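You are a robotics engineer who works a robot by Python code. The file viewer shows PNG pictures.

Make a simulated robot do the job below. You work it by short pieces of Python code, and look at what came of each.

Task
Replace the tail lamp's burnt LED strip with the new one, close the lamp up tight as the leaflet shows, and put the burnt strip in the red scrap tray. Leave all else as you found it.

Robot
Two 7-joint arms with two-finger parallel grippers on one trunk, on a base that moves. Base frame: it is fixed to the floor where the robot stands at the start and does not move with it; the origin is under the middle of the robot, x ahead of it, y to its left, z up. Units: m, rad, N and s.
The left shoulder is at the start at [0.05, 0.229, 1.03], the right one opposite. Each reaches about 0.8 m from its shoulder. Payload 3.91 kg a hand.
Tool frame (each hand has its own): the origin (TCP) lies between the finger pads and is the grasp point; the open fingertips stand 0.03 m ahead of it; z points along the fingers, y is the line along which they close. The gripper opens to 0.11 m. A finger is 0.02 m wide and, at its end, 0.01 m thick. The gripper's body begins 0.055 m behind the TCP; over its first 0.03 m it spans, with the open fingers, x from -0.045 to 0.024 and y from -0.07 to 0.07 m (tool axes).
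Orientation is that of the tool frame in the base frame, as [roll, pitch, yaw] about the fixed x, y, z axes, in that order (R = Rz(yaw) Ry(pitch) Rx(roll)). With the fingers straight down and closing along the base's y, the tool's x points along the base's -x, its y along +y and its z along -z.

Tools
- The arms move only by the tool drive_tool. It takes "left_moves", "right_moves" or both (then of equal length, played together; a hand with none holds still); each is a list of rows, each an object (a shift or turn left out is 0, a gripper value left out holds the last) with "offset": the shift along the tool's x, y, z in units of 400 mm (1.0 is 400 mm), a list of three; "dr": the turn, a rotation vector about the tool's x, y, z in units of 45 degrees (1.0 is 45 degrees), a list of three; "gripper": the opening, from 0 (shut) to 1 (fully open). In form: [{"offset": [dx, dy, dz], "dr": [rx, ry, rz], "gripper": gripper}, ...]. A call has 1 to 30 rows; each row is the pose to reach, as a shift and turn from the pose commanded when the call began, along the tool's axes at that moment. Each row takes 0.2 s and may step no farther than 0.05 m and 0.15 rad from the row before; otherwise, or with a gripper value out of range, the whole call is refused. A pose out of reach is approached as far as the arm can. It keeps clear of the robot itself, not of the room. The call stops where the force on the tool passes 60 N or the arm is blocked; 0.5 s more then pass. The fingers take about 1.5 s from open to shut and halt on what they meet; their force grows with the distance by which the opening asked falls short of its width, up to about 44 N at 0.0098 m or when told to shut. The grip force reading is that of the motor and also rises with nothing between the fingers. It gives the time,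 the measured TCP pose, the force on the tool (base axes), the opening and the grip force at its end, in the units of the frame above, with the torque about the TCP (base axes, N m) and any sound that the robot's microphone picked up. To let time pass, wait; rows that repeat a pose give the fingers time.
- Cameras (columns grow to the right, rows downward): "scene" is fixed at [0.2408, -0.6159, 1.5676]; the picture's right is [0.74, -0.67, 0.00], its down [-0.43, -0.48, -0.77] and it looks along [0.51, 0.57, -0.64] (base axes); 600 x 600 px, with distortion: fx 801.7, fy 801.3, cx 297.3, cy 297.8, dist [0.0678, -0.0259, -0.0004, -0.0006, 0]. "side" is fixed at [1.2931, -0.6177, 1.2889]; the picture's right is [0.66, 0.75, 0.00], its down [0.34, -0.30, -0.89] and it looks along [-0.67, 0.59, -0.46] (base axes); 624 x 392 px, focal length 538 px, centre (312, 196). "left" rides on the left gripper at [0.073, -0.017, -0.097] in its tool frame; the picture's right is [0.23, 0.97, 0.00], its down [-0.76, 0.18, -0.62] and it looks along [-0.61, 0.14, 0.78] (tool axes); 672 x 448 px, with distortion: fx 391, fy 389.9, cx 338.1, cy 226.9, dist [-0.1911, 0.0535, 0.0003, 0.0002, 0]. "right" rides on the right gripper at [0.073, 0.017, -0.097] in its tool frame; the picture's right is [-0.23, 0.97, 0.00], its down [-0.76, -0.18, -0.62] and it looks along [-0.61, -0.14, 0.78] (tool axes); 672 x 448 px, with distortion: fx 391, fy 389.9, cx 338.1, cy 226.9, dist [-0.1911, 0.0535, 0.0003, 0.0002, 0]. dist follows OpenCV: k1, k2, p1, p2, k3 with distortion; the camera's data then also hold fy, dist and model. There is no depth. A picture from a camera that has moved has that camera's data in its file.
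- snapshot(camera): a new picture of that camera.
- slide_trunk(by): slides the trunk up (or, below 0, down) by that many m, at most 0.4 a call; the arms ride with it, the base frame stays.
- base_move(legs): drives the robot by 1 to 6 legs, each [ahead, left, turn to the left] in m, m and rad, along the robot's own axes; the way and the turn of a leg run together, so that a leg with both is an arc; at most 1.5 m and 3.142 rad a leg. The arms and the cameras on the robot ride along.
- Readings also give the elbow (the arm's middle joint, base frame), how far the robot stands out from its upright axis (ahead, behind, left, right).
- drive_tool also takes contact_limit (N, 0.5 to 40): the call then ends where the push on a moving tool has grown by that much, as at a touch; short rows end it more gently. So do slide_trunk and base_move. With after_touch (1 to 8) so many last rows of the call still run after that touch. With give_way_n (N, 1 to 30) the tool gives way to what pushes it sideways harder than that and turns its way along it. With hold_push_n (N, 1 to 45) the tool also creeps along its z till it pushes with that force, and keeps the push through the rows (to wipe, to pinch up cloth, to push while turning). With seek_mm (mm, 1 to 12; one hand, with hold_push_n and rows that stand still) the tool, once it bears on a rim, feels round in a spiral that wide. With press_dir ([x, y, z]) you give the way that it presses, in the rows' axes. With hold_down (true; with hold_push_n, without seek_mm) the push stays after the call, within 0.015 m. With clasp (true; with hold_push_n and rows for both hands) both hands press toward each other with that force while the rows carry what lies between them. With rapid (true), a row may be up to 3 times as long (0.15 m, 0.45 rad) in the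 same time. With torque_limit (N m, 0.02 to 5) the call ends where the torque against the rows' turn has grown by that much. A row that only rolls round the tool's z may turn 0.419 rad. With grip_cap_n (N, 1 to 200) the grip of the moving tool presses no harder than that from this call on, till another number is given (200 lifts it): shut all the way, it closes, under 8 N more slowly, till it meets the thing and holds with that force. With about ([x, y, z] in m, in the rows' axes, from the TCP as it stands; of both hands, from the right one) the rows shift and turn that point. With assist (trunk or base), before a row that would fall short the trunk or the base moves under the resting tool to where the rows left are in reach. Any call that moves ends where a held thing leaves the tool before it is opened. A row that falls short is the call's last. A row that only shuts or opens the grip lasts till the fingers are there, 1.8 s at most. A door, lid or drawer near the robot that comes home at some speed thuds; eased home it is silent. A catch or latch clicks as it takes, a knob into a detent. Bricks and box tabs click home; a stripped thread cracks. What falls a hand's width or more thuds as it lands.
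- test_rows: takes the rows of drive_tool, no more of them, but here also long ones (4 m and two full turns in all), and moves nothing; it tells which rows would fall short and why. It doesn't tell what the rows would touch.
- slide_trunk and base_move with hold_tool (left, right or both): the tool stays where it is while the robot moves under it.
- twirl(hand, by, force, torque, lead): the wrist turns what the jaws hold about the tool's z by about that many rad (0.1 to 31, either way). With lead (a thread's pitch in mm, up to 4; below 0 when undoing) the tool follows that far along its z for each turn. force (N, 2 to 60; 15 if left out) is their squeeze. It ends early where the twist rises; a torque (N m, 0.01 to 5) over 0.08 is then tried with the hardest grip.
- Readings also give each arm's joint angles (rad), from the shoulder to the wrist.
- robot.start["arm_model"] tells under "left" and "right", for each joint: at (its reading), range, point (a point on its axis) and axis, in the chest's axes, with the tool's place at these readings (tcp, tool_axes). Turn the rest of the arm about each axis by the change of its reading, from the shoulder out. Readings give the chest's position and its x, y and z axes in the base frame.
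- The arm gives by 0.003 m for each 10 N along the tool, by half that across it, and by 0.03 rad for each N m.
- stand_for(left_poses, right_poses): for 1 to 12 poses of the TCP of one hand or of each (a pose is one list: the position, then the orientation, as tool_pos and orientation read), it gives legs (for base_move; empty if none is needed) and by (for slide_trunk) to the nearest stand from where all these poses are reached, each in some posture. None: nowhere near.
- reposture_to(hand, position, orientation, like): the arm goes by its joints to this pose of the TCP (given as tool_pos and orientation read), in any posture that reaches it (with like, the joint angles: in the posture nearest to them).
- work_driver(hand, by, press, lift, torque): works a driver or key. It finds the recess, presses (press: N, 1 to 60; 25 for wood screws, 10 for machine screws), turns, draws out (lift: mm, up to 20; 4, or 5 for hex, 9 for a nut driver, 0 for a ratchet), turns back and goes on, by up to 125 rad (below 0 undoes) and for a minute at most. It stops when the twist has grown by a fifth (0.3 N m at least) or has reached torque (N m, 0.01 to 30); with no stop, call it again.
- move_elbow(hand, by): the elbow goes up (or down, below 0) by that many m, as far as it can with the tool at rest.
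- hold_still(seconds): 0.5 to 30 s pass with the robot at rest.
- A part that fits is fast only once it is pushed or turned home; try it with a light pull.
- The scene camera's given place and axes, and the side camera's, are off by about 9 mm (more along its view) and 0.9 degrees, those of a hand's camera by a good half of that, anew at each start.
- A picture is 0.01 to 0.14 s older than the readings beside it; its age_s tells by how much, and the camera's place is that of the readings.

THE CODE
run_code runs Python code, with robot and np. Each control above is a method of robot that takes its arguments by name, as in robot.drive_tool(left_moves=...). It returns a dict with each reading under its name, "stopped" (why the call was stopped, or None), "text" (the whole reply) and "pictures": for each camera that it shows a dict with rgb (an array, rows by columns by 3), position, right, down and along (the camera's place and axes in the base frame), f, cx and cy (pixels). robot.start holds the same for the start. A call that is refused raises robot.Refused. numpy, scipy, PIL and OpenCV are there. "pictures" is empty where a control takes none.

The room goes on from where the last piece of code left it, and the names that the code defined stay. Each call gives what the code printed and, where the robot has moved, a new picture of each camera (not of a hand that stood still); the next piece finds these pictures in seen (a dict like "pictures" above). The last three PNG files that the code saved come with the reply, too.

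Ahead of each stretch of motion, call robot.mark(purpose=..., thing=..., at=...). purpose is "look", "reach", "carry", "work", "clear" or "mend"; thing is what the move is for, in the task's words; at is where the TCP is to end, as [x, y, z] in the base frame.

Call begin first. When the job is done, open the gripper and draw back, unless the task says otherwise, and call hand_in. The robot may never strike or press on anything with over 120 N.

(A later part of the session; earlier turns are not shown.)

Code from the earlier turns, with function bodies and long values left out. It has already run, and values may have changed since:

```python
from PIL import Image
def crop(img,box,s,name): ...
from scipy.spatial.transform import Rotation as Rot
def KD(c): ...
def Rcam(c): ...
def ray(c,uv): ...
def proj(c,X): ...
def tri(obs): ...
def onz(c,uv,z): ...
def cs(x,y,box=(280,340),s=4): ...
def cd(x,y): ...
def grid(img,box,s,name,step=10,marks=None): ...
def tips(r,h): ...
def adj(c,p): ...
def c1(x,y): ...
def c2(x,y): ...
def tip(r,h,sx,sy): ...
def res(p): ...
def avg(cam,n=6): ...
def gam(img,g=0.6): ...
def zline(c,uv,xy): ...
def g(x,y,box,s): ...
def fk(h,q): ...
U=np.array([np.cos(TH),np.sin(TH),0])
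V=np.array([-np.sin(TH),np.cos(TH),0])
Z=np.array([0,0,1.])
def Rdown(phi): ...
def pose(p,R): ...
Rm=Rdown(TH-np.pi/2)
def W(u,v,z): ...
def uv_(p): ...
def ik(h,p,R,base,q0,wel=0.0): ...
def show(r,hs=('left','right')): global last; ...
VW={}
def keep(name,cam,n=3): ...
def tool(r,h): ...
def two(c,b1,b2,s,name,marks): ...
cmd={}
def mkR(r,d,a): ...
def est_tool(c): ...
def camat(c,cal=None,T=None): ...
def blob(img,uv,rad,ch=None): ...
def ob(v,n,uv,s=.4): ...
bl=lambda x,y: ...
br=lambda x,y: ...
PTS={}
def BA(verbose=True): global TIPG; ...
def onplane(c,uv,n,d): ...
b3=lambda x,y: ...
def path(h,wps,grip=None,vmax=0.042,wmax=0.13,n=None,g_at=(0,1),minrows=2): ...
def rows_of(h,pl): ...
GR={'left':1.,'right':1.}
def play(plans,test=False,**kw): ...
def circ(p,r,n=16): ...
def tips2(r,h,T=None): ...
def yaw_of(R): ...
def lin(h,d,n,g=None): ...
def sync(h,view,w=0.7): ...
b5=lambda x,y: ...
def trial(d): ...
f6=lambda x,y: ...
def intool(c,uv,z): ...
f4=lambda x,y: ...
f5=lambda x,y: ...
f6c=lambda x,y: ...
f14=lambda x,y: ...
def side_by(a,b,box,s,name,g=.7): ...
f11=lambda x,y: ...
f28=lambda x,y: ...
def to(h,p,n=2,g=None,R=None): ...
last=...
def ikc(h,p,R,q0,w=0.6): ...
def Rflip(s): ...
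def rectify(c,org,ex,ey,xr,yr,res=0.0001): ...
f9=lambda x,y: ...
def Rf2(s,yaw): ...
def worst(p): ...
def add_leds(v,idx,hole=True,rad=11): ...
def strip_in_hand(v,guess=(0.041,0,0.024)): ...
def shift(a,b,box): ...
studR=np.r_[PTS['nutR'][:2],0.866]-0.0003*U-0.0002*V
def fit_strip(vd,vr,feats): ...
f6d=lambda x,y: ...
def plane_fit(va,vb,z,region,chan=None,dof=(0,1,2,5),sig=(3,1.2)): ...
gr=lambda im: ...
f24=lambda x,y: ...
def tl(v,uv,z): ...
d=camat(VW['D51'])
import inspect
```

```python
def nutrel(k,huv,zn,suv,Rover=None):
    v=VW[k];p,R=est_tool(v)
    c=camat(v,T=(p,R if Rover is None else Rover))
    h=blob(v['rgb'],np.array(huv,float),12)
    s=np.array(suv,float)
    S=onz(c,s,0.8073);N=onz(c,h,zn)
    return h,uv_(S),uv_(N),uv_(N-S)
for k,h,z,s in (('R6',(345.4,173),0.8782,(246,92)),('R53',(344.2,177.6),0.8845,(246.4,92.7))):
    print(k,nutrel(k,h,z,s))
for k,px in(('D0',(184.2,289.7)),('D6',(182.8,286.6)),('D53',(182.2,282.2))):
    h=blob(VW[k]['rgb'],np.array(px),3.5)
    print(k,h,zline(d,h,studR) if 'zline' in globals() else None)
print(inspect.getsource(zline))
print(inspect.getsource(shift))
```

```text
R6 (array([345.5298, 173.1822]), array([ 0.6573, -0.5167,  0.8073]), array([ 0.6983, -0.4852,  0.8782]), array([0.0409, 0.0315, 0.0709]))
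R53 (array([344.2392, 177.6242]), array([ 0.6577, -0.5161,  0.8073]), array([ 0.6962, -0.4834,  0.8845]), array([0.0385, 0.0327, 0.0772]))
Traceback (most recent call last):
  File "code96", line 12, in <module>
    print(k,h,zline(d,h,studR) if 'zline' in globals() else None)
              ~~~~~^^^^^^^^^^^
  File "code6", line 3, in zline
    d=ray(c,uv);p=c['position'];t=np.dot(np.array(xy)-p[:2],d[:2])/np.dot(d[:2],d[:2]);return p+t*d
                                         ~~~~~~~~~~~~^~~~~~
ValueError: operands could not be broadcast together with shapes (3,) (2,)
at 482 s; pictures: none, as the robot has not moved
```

```python
def reg(k,suv,S=PTS['screw nearR']):
    v=VW[k];p,R=est_tool(v);c=camat(v,T=(p,R))
    dd=S-onz(c,suv,S[2]);return camat(v,T=(p+dd,R))
res={}
for k,kd,h,hd,s in (('R6','D6',(345.4,173),(182.8,286.6),(246,92)),('R53','D53',(344.2,177.6),(182.2,282.2),(246.4,92.7))):
    c=reg(k,s);h=blob(VW[k]['rgb'],np.array(h,float),12);hd=blob(VW[kd]['rgb'],np.array(hd,float),3.5)
    t=tri([c,d],[h,hd]) if len(inspect.signature(tri).parameters)==2 else tri([(c,h),(d,hd)])
    print(k,h,hd,t, uv_(t[0] if isinstance(t,tuple) else t))
print(uv_(PTS['screw nearR']),uv_(PTS['nutR']),uv_(studR))
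hd=blob(VW['D0']['rgb'],np.array((184.2,289.7)),3.5);print(hd,uv_(zline(d,hd,studR[:2])))
grid(gam(VW['D53']['rgb'],.7),(170,275,200,310),24,'a.png',step=5,marks=[proj(d,[*studR[:2],z]) for z in (0.855,0.86,0.866,0.8737,0.8845)])
grid(gam(VW['D51']['rgb'],.7),(170,270,200,310),24,'b.png',step=5,marks=[proj(d,[*studR[:2],z]) for z in (0.855,0.86,0.866,0.8737,0.8845)])
```

```text
R6 [345.5298 173.1822] [182.9831 286.3958] (array([ 0.7628, -0.3739,  0.879 ]), [array([-1.4,  0.2]), array([ 0.4, -0. ])]) [ 0.698  -0.4841  0.879 ]
R53 [344.2392 177.6242] [182.61   282.1776] (array([ 0.761 , -0.3732,  0.8841]), [array([-0.4,  0.1]), array([ 0.1, -0. ])]) [ 0.6964 -0.4831  0.8841]
[ 0.6578 -0.5154  0.8074] [ 0.6978 -0.4841  0.8738] [ 0.6975 -0.4843  0.866 ]
[183.9461 289.6295] [ 0.6978 -0.4838  0.8736]
at 482 s; pictures: a.png, b.png
```

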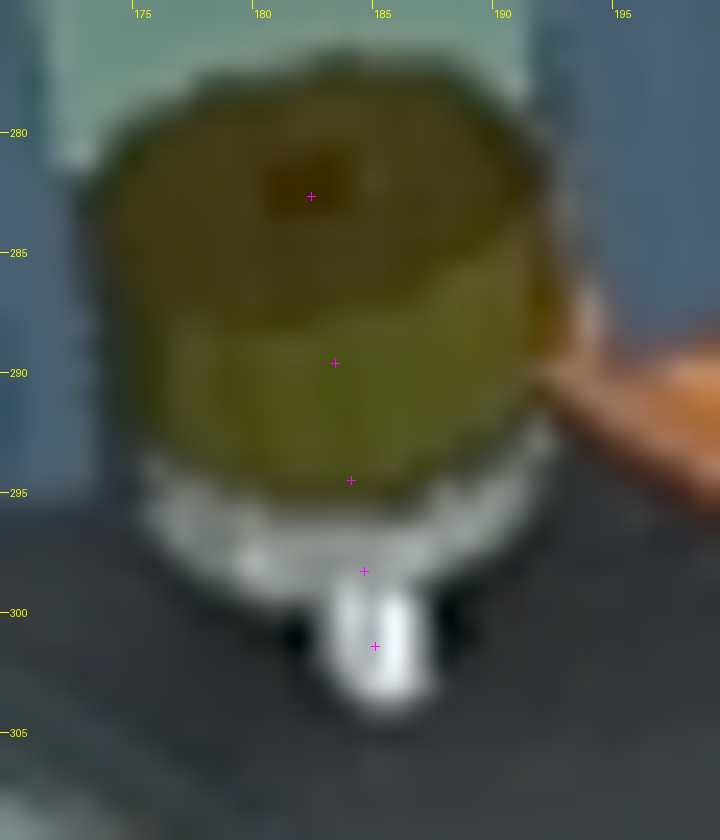

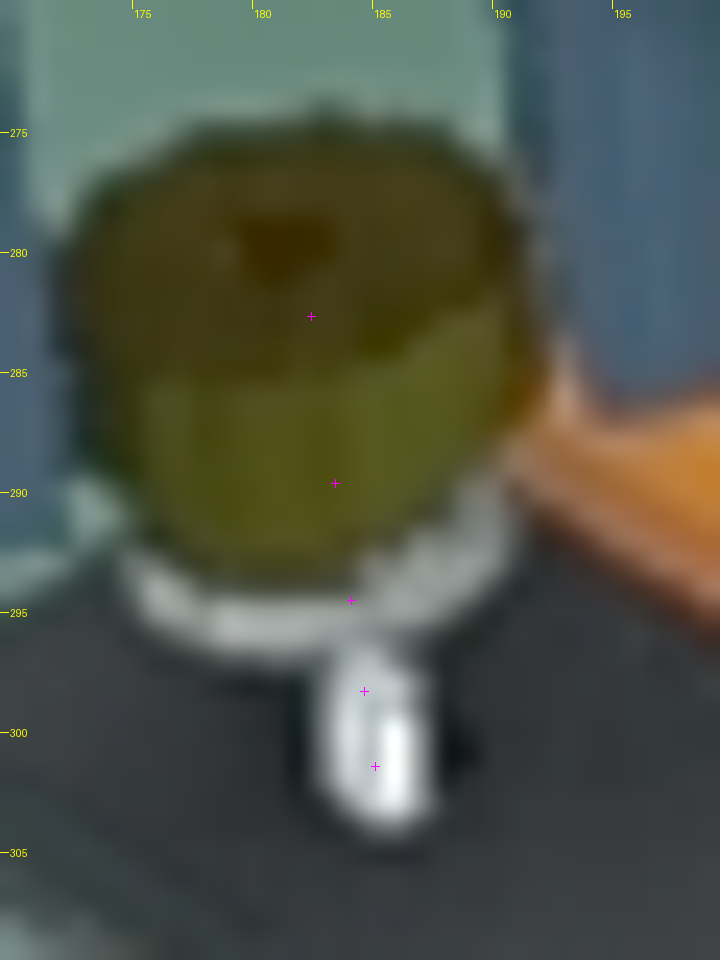

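```python
p0,R0=cmd['right']
dxy=0.0016*U-0.0011*V
pl=[(p0+dxy*0.4+0.001*Z,R0,None),(p0+dxy+0.001*Z,R0,None)]+[(p0+dxy+z*Z,R0,None) for z in (0.0003,-0.001,-0.0025,-0.004,-0.0055,-0.007,-0.0085)]
robot.mark(purpose='carry',thing='right nut with its washer',at=list(map(float,p0+dxy-0.006*Z)))
r=play({'right':pl},contact_limit=3)
keep('R54','right',3);keep('D54','side',4)
side_by(VW['D53']['rgb'],VW['D54']['rgb'],(155,260,215,320),12,'c.png',g=.7)
side_by(VW['R53']['rgb'],VW['R54']['rgb'],(210,20,430,230),4,'a.png',g=.7)
```

```text
STOPPED: cmd from reading
t 484.0 stopped stopped in row 9 (right hand): the force on the tool changed by as much as was asked; the commanded pose now lies on the row's line, as far along as the tool got
right uvz [ 0.6988 -0.4838  0.9004] rot [ 0.0028 -0.0027  1.0556] w 0.0251 g 17.1 F [-1.   0.1  0.1] T [ 0.03 -0.02  0.01] q [1.136, 1.257, -1.477, 2.258, -1.88, 1.407, -1.583]
right joints allow a turn about the tool's z of: [4.538, -1.396] | robot x, y, heading: [0.3938, -0.1574, 0.176] | chest position: [0.3947, -0.1594, 1.1903] | stops so far: 1 | stopped in row 9 (right hand): the force on the tool changed by as much as was asked; the commanded pose now lies on the row's line, as far along as the tool got
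right cmd [ 0.6988 -0.4838  0.9004]
at 484 s; pictures: scene, right, side, c.png, a.png
```

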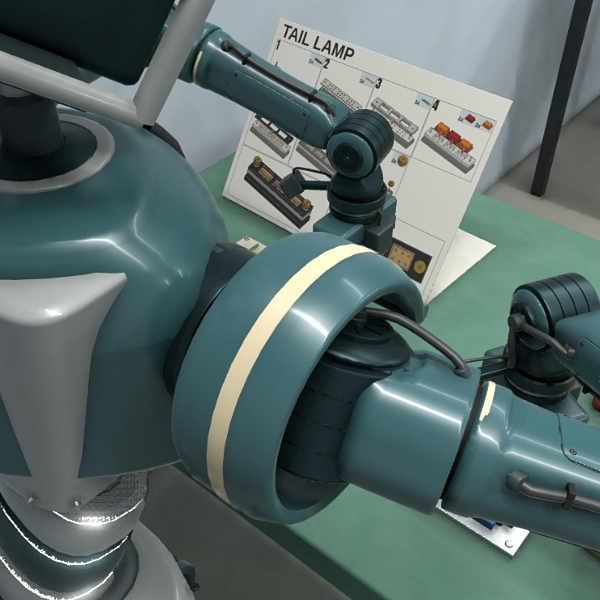

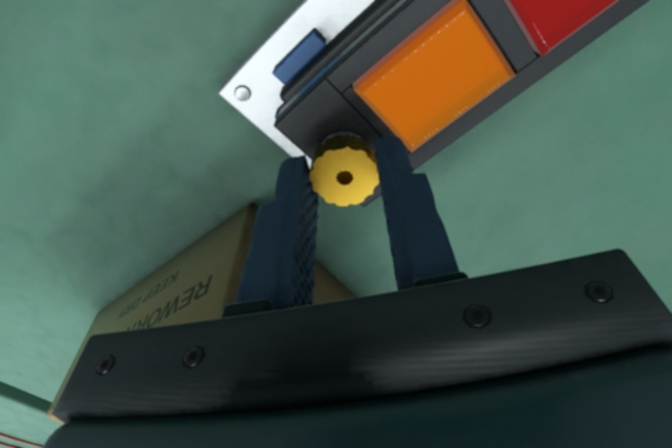

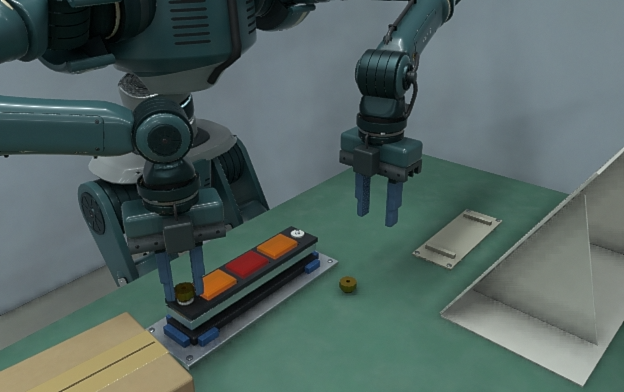

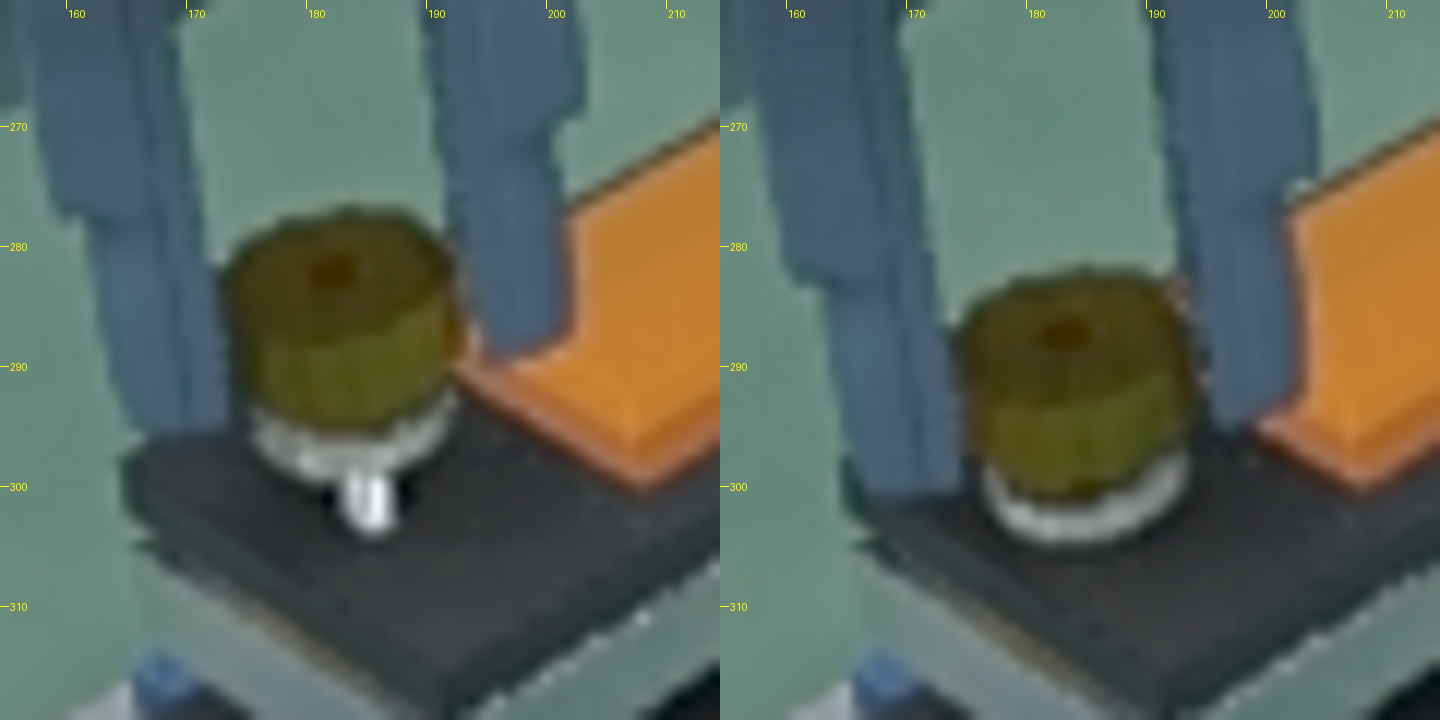

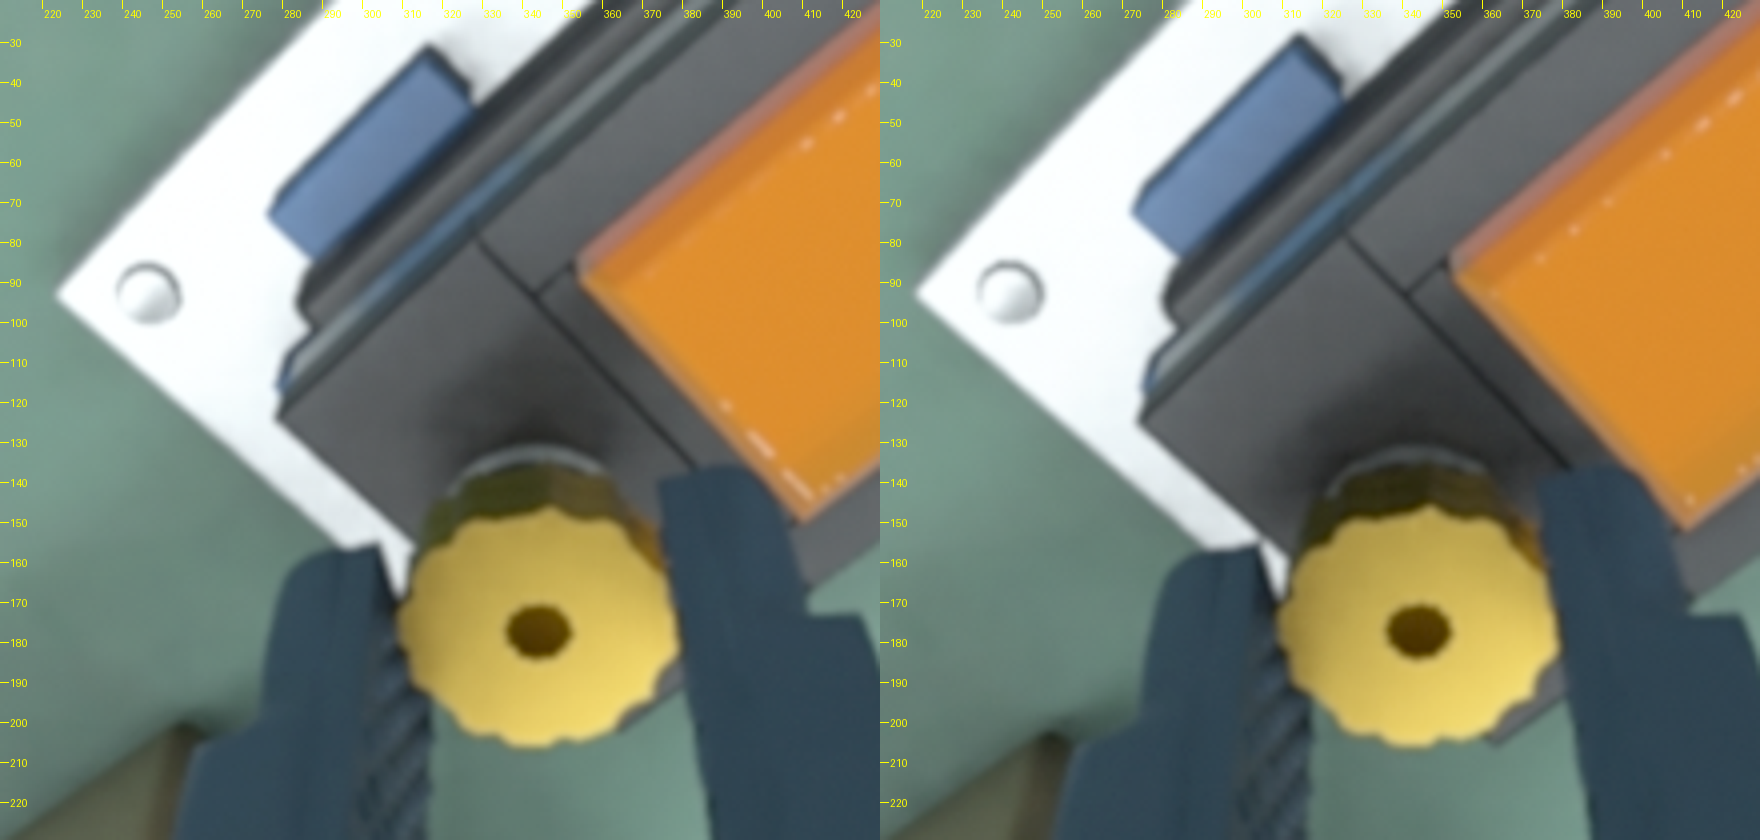

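```python
robot.mark(purpose='work',thing='right nut: start it on the thread',at=list(map(float,cmd['right'][0]-0.001*Z)))
N=29;th=np.r_[0.07,0.07+0.146*np.arange(1,N-1),0.14+0.146*(N-2)]
rows=[{'offset':[0,0,0],'dr':[0,0,float(a/(np.pi/4))]} for a in th]
print(th[-1])
try:
    r=robot.drive_tool(right_moves=rows,about=[0.0008,0.0002,0.0],hold_push_n=4,torque_limit=0.3)
except robot.Refused as e:
    print('refused',e)
    r=robot.drive_tool(right_moves=rows,about=[0.0008,0.0002,0.0],hold_push_n=4)
show(r,('right',))
keep('R55','right',3);keep('D55','side',4)
side_by(VW['D54']['rgb'],VW['D55']['rgb'],(155,260,215,320),12,'c.png',g=.7)
print(blob(VW['R55']['rgb'],np.array((344.2,177.6)),12))
```

```text
4.082
t 490.1 stopped None
right uvz [ 0.6964 -0.4837  0.8992] rot [-0.0042  0.0043 -3.0253] w 0.0251 g 16.8 F [-0.7  1.1  2.8] T [ 0.01 -0.03  0.03] q [0.838, 1.227, -1.147, 2.257, -1.92, 1.504, 2.466]
right joints allow a turn about the tool's z of: [0.524, -5.411] | robot x, y, heading: [0.3939, -0.1574, 0.176] | chest position: [0.3945, -0.1591, 1.1904] | stops so far: 1
[344.3979 178.4484]
at 490 s; pictures: scene, right, side, c.png
```

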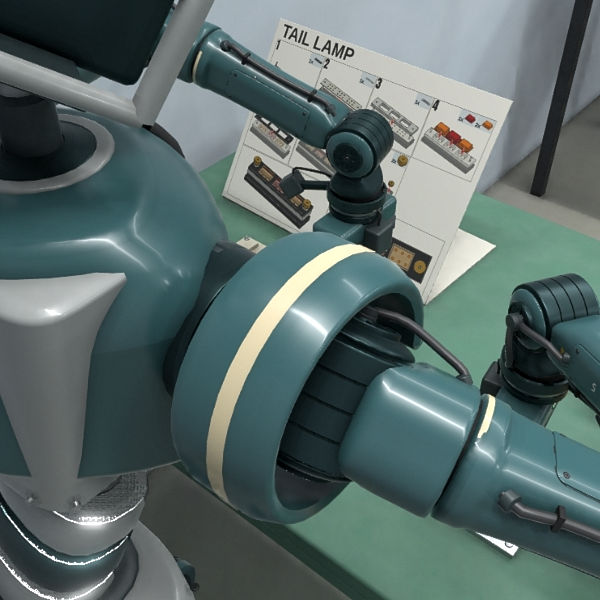

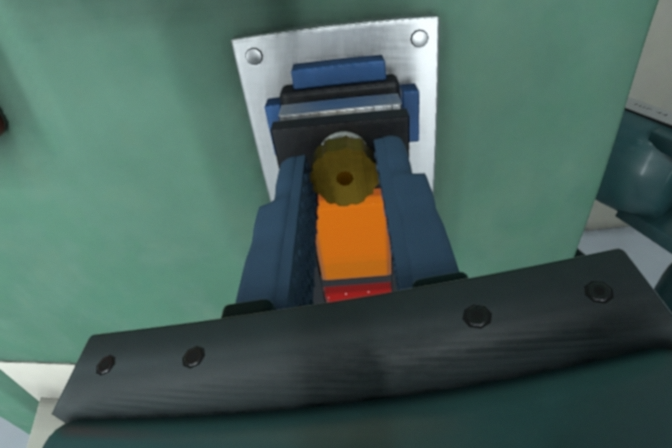

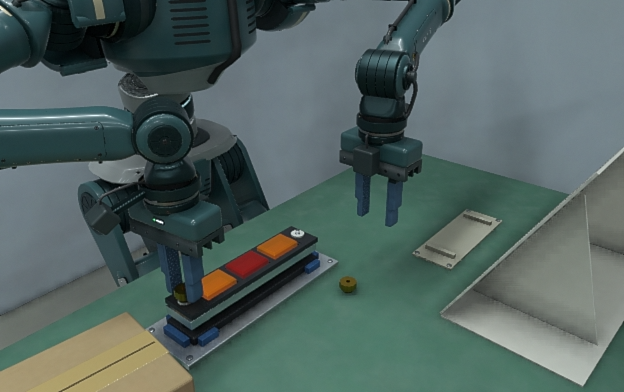

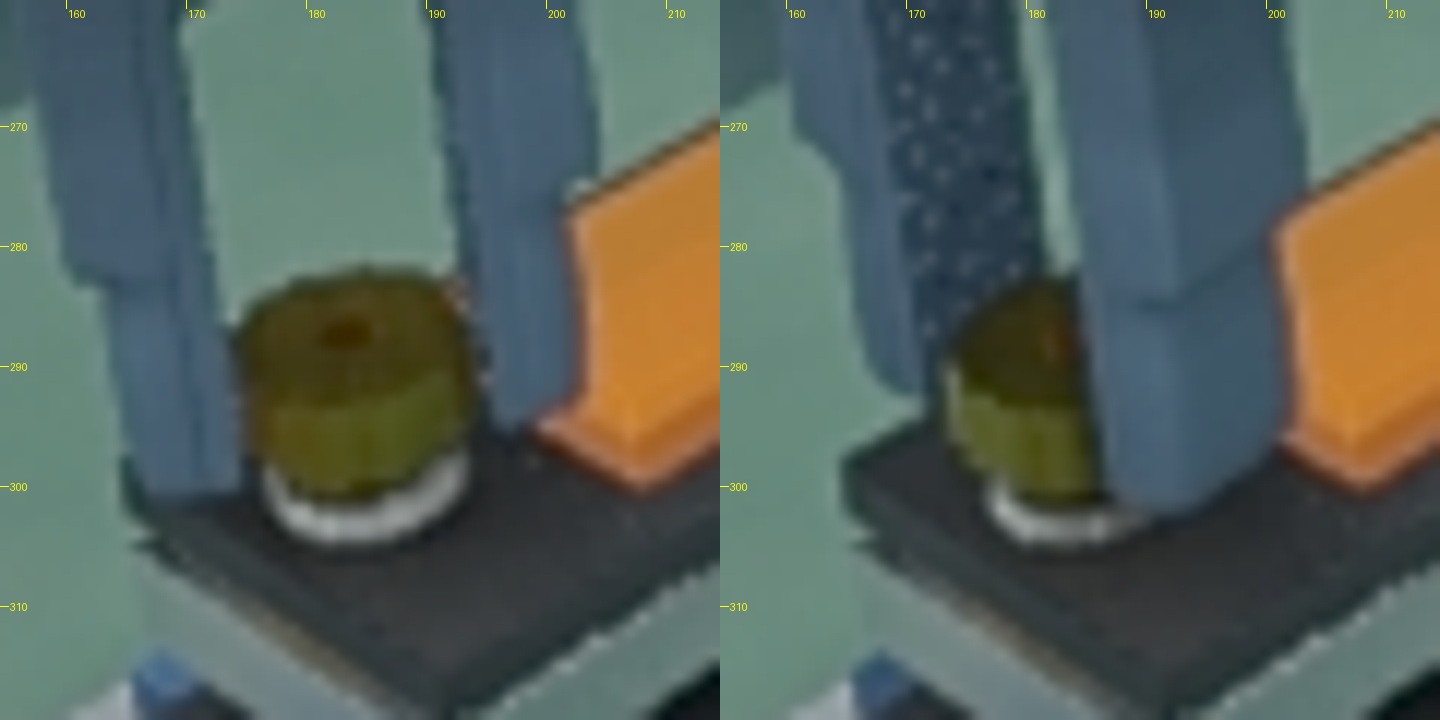

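```python
grid(VW['S0']['rgb'],(210,10,520,320),4,'a.png',step=50)
best=[k for k,v in VW.items() if v['cam']=='left']
Image.fromarray(np.vstack([np.hstack([VW['L0']['rgb'],VW['L1']['rgb']]),np.hstack([VW['R0']['rgb'],VW['R1']['rgb']])])).save('b.png')
for k in ('R4','R5','R6','L13','L15'):
    print(k,{a:b for a,b in VW[k]['r'].items() if a in('stopped',)}); print([l for l in VW[k]['r']['text'].split('\n') if not l.startswith(('left_','right_','t:','trunk travel','stands out','chest'))])
```

```text
R4 {'stopped': None}
['robot x, y, heading: [0.3958, -0.1613, 0.171]', 'fingers rolled: -17.802', 'strokes: 7']
R5 {'stopped': None}
['robot x, y, heading: [0.3958, -0.1613, 0.171]', 'fingers rolled: -14.015', 'strokes: 7']
R6 {'stopped': None}
['robot x, y, heading: [0.3958, -0.1613, 0.171]', 'fingers rolled: -15.289', 'strokes: 10']
L13 {'stopped': None}
['robot x, y, heading: [0.3958, -0.1613, 0.171]', 'fingers rolled: -18.326', 'strokes: 7']
L15 {'stopped': 'it has come off its thread and is still held'}
['robot x, y, heading: [0.3958, -0.1613, 0.171]', 'fingers rolled: -9.25', 'strokes: 4', 'stopped: it has come off its thread and is still held']
at 490 s; pictures: a.png, b.png
```

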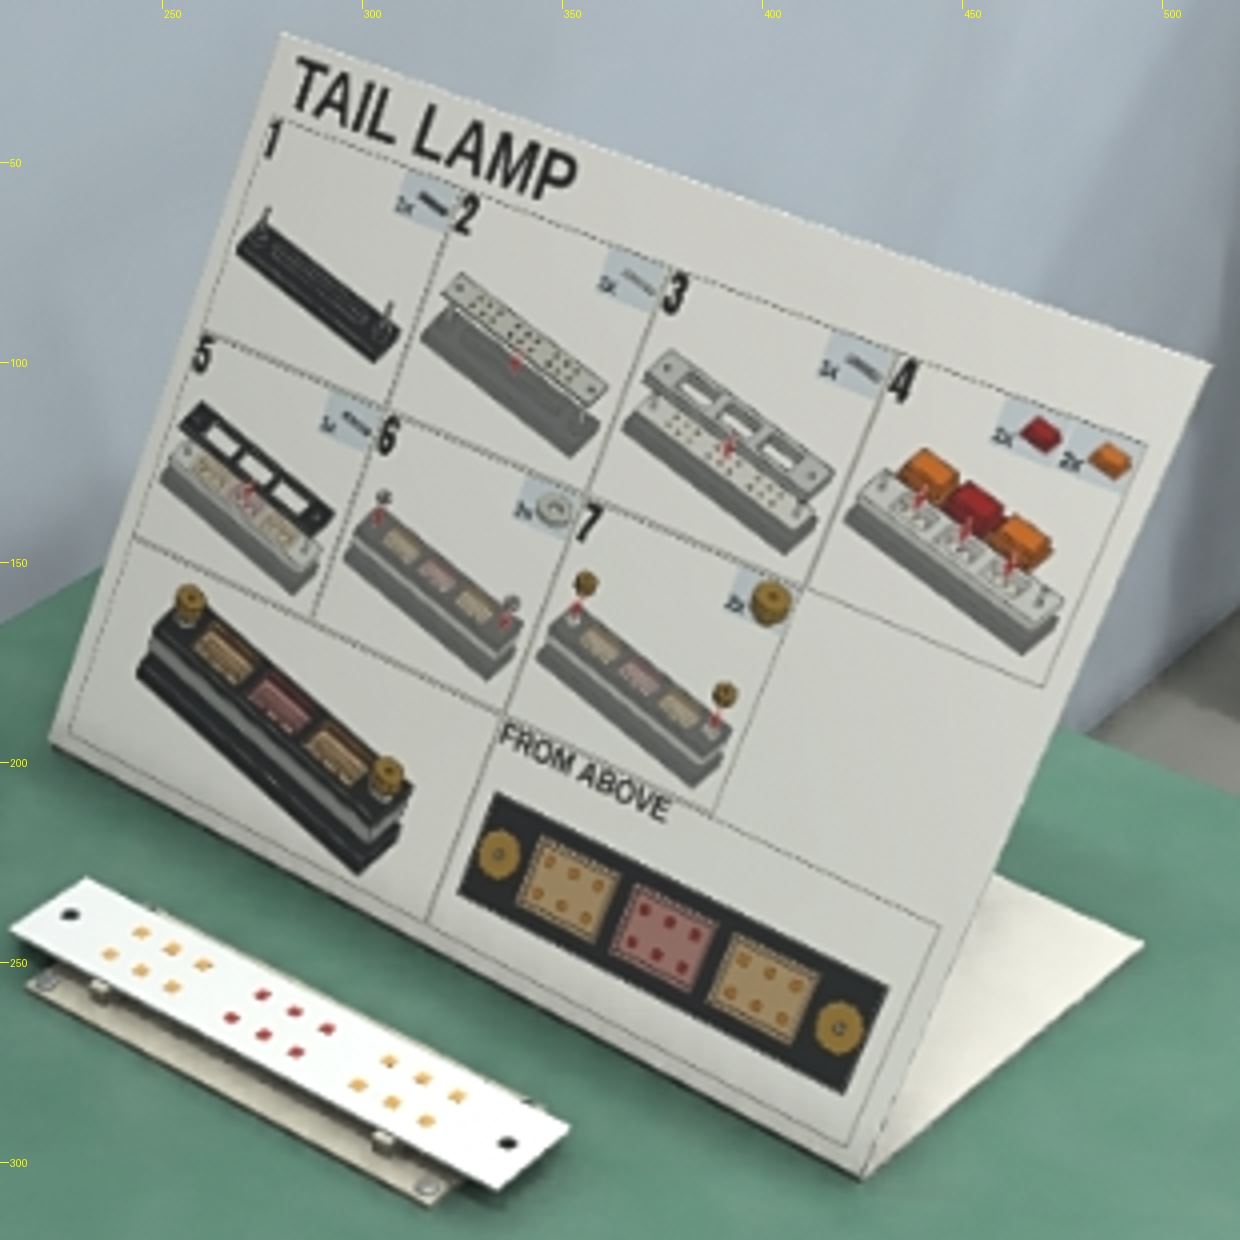

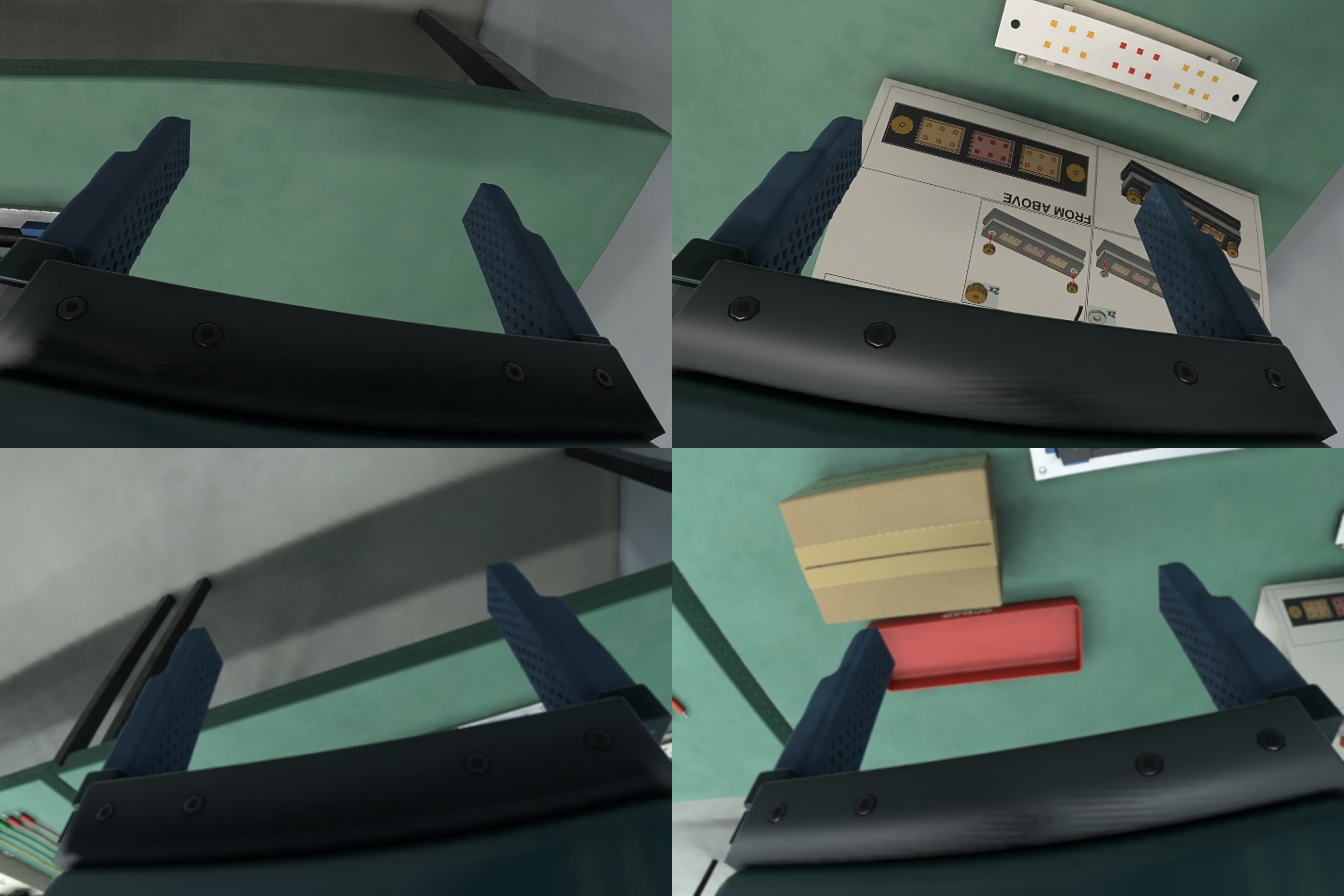

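```python
def rollrows(tot,off=(0,0,0),mx=0.40,g=None):
    n=int(np.ceil(abs(tot)/mx+1.0));w=np.ones(n);w[0]=w[-1]=0.5
    th=np.cumsum(w)/w.sum()*tot
    return [dict({'offset':[float(o/0.4) for o in off],'dr':[0,0,float(a/(np.pi/4))]},**({} if g is None else {'gripper':g})) for a in th]
def back(h,tot,off=(0,0,0),op=0.034):
    o=[float(x/0.4) for x in off]
    rows=[{'offset':[0,0,0],'dr':[0,0,0],'gripper':op/0.11}]
    rr=rollrows(-tot,off);rr[0]['dr'][2]=float(np.sign(rr[0]['dr'][2])*min(abs(rr[0]['dr'][2]),0.14/(np.pi/4)))
    th=np.array([x['dr'][2] for x in rr])*np.pi/4
    th=np.r_[th[0],th[0]+(th[1:]-th[0])*1.0]
    n=int(np.ceil((tot-0.14)/0.40+0.5));w=np.ones(n);w[-1]=0.5
    th=-np.r_[0.14,0.14+np.cumsum(w)/w.sum()*(tot-0.14)]
    rows+=[{'offset':o,'dr':[0,0,float(a/(np.pi/4))]} for a in th]
    r=robot.drive_tool(**{h+'_moves':rows});GR[h]=op/0.11;show(r,(h,));return r
def fwd(h,tot,push=2,tq=0.1,cap=20,mx=0.40):
    rows=[{'offset':[0,0,0],'dr':[0,0,0],'gripper':0.0}]+rollrows(tot,mx=mx)
    r=robot.drive_tool(**{h+'_moves':rows},hold_push_n=push,torque_limit=tq,grip_cap_n=cap);GR[h]=0.0;show(r,(h,));return r
robot.mark(purpose='work',thing='right nut: run it down',at=list(map(float,W(0.6978,-0.4841,0.897))))
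r=back('right',5.0,off=(0.0005,0.0001,-0.0006))
keep('R56','right',3);keep('D56','side',4)
print(blob(VW['R56']['rgb'],np.array((344.2,177.6)),12),blob(VW['D56']['rgb'],np.array((183.3,287.5)),3.5))
side_by(VW['D54']['rgb'],VW['D56']['rgb'],(155,260,215,320),12,'c.png',g=.7)
```

```text
t 493.9 stopped None
right uvz [ 0.6978 -0.4845  0.8969] rot [ 0.0042 -0.0056  1.9788] w 0.034 g 0.1 F [-0.2 -0.4 -0.8] T [ 0.01  0.02 -0.01] q [1.054, 1.253, -1.398, 2.255, -1.894, 1.421, -2.515]
right joints allow a turn about the tool's z of: [5.585, -0.524] | robot x, y, heading: [0.3938, -0.1574, 0.176] | chest position: [0.3942, -0.1594, 1.1917] | stops so far: 1
[346.1186 182.4547] [183.0329 286.8971]
at 494 s; pictures: scene, right, side, c.png
```

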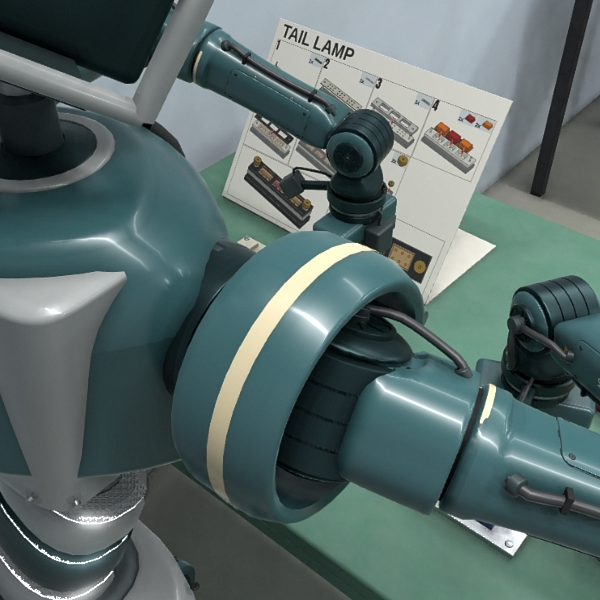

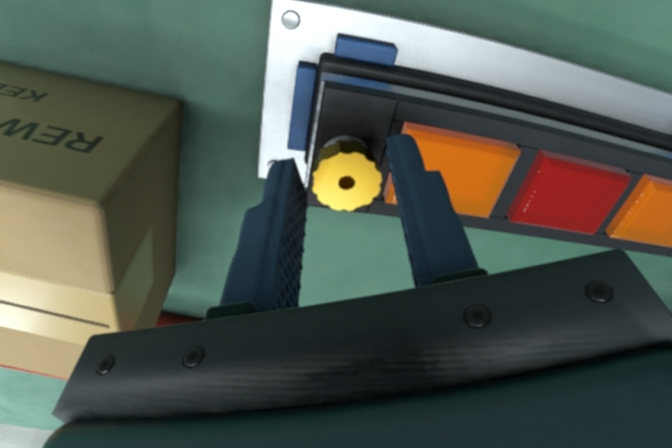

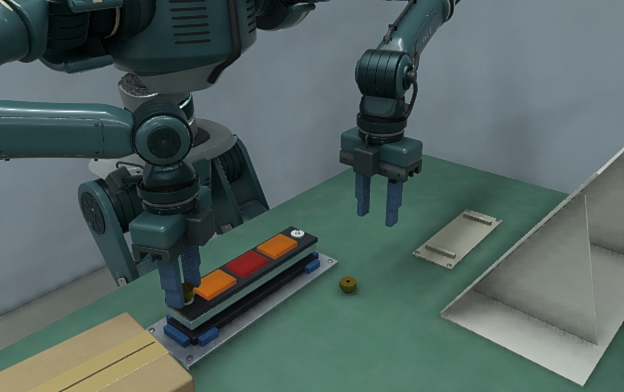

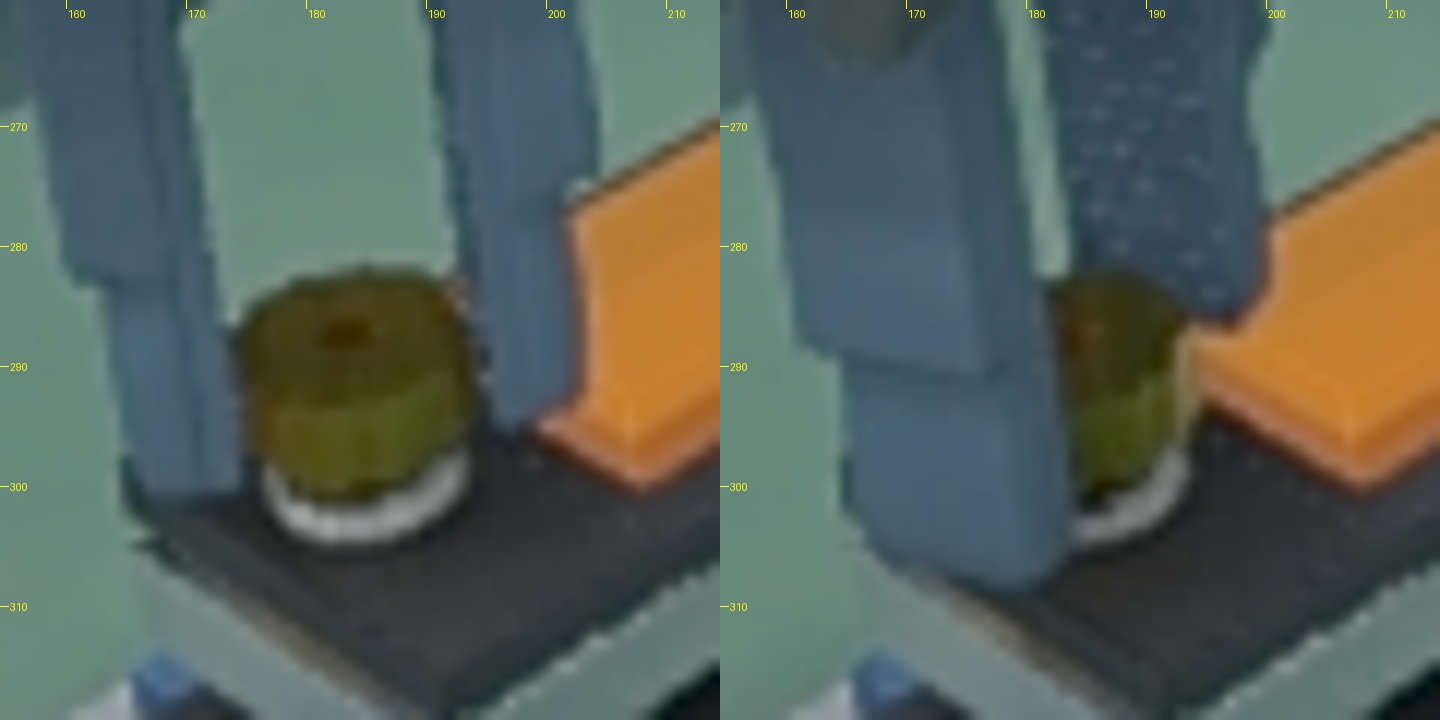

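```python
def fwd(h,tot,off=(0,0,0),tq=0.1,cap=20,mx=0.40,**kw):
    o=[float(x/0.4) for x in off]
    rows=([{'offset':o,'dr':[0,0,0]}] if any(off) else [])+[{'offset':o,'dr':[0,0,0],'gripper':0.0}]+rollrows(tot,off,mx=mx)
    r=robot.drive_tool(**{h+'_moves':rows},torque_limit=tq,grip_cap_n=cap,**kw);GR[h]=0.0;show(r,(h,));return r
r=fwd('right',5.0,off=(0,0.0006,0),tq=0.12)
keep('R57','right',3);keep('D57','side',4)
print(blob(VW['R57']['rgb'],np.array((344.2,180)),12))
side_by(VW['D55']['rgb'],VW['D57']['rgb'],(155,260,215,320),12,'c.png',g=.7)
```

```text
t 498.4 stopped None
right uvz [ 0.6982 -0.4831  0.8969] rot [ 0.0008  0.0016 -3.0254] w 0.0247 g 21.3 F [ 0.9 -1.9 -0.1] T [-0.09 -0.05 -0.04] q [0.826, 1.225, -1.14, 2.26, -1.932, 1.506, 2.471]
right joints allow a turn about the tool's z of: [0.524, -5.411] | robot x, y, heading: [0.3939, -0.1575, 0.176] | chest position: [0.3954, -0.1609, 1.1902] | stops so far: 1
[345.1264 182.8624]
at 498 s; pictures: scene, right, side, c.png
```

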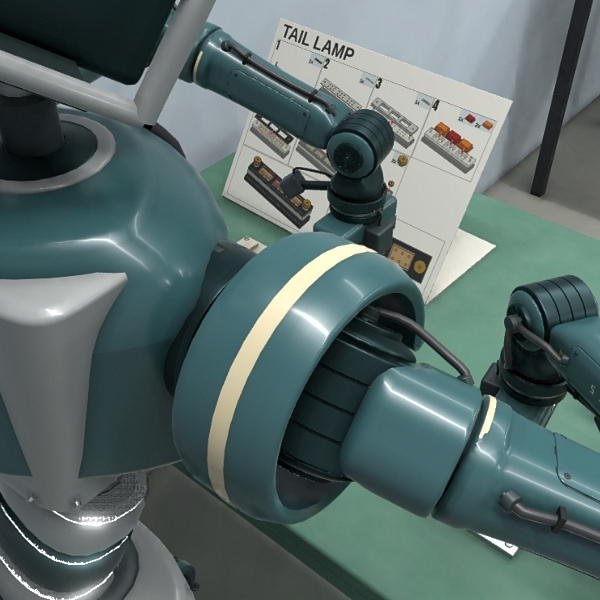

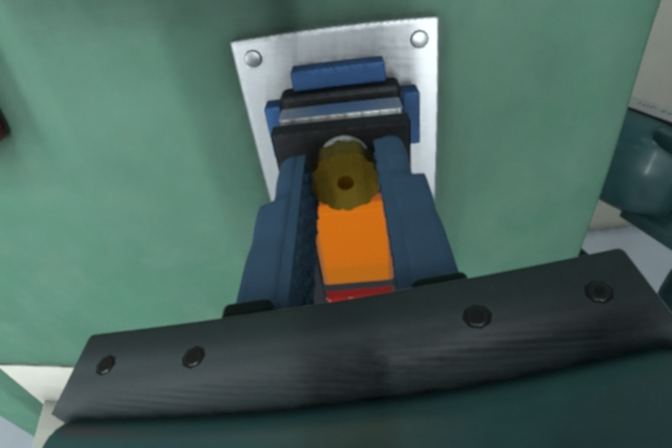

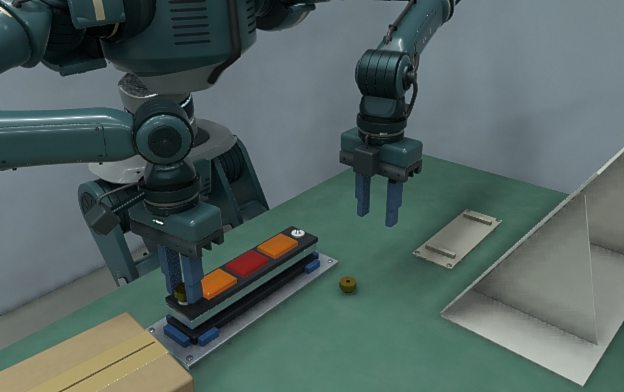

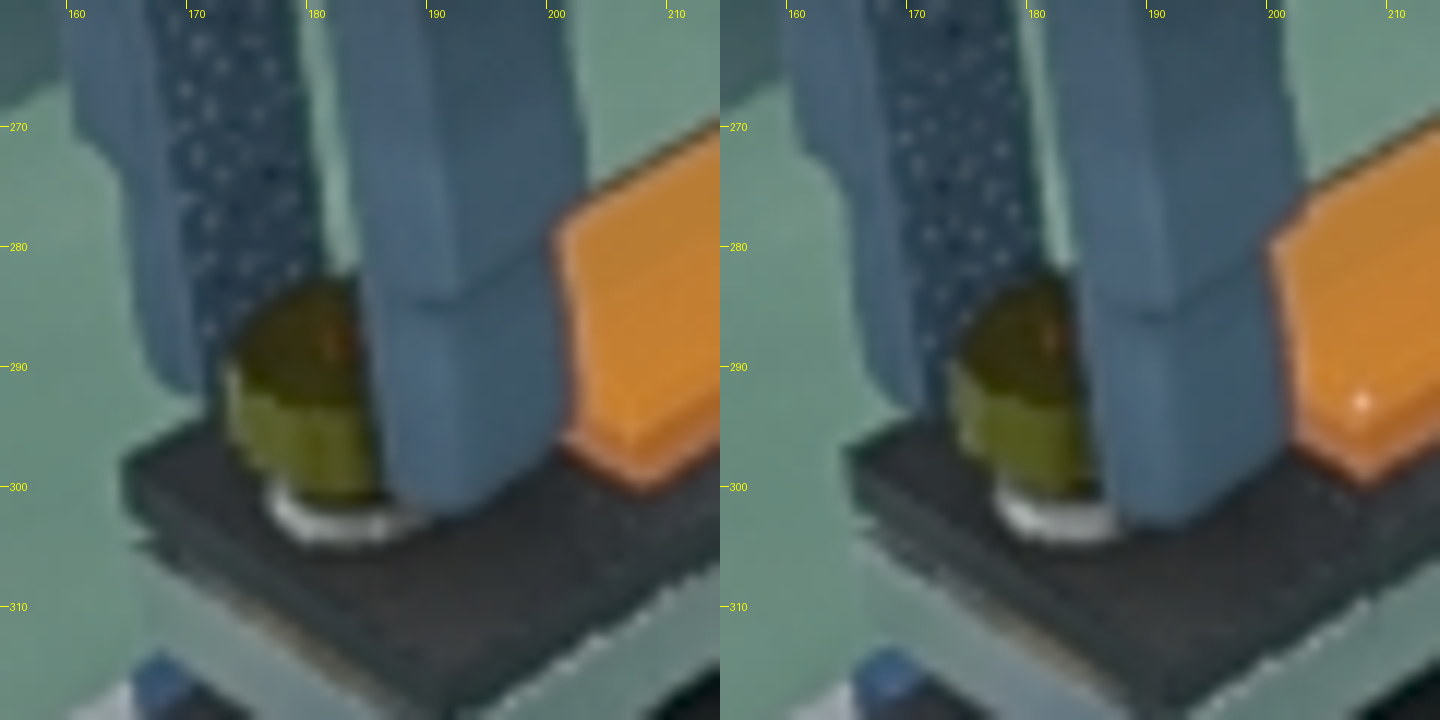

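```python
r=back('right',5.0,off=(0,0,-0.0008))
keep('R58','right',3);keep('D58','side',4)
print(blob(VW['R58']['rgb'],np.array((345,181)),12))
side_by(VW['D56']['rgb'],VW['D58']['rgb'],(155,265,215,335),12,'c.png',g=.7)
side_by(VW['R56']['rgb'],VW['R58']['rgb'],(250,0,450,230),4,'a.png',g=.7)
```

```text
t 502.9 stopped None
right uvz [ 0.6989 -0.4842  0.8979] rot [-0.0007 -0.0066  1.9778] w 0.0336 g 0.0 F [-0.3 -0.3  0.2] T [ 0.02 -0.    0.02] q [1.028, 1.25, -1.368, 2.258, -1.902, 1.429, -2.512]
right joints allow a turn about the tool's z of: [5.585, -0.524] | robot x, y, heading: [0.3938, -0.1574, 0.176] | chest position: [0.3951, -0.1588, 1.192] | stops so far: 1
[346.0654 178.0931]
at 503 s; pictures: scene, right, side, c.png, a.png
```

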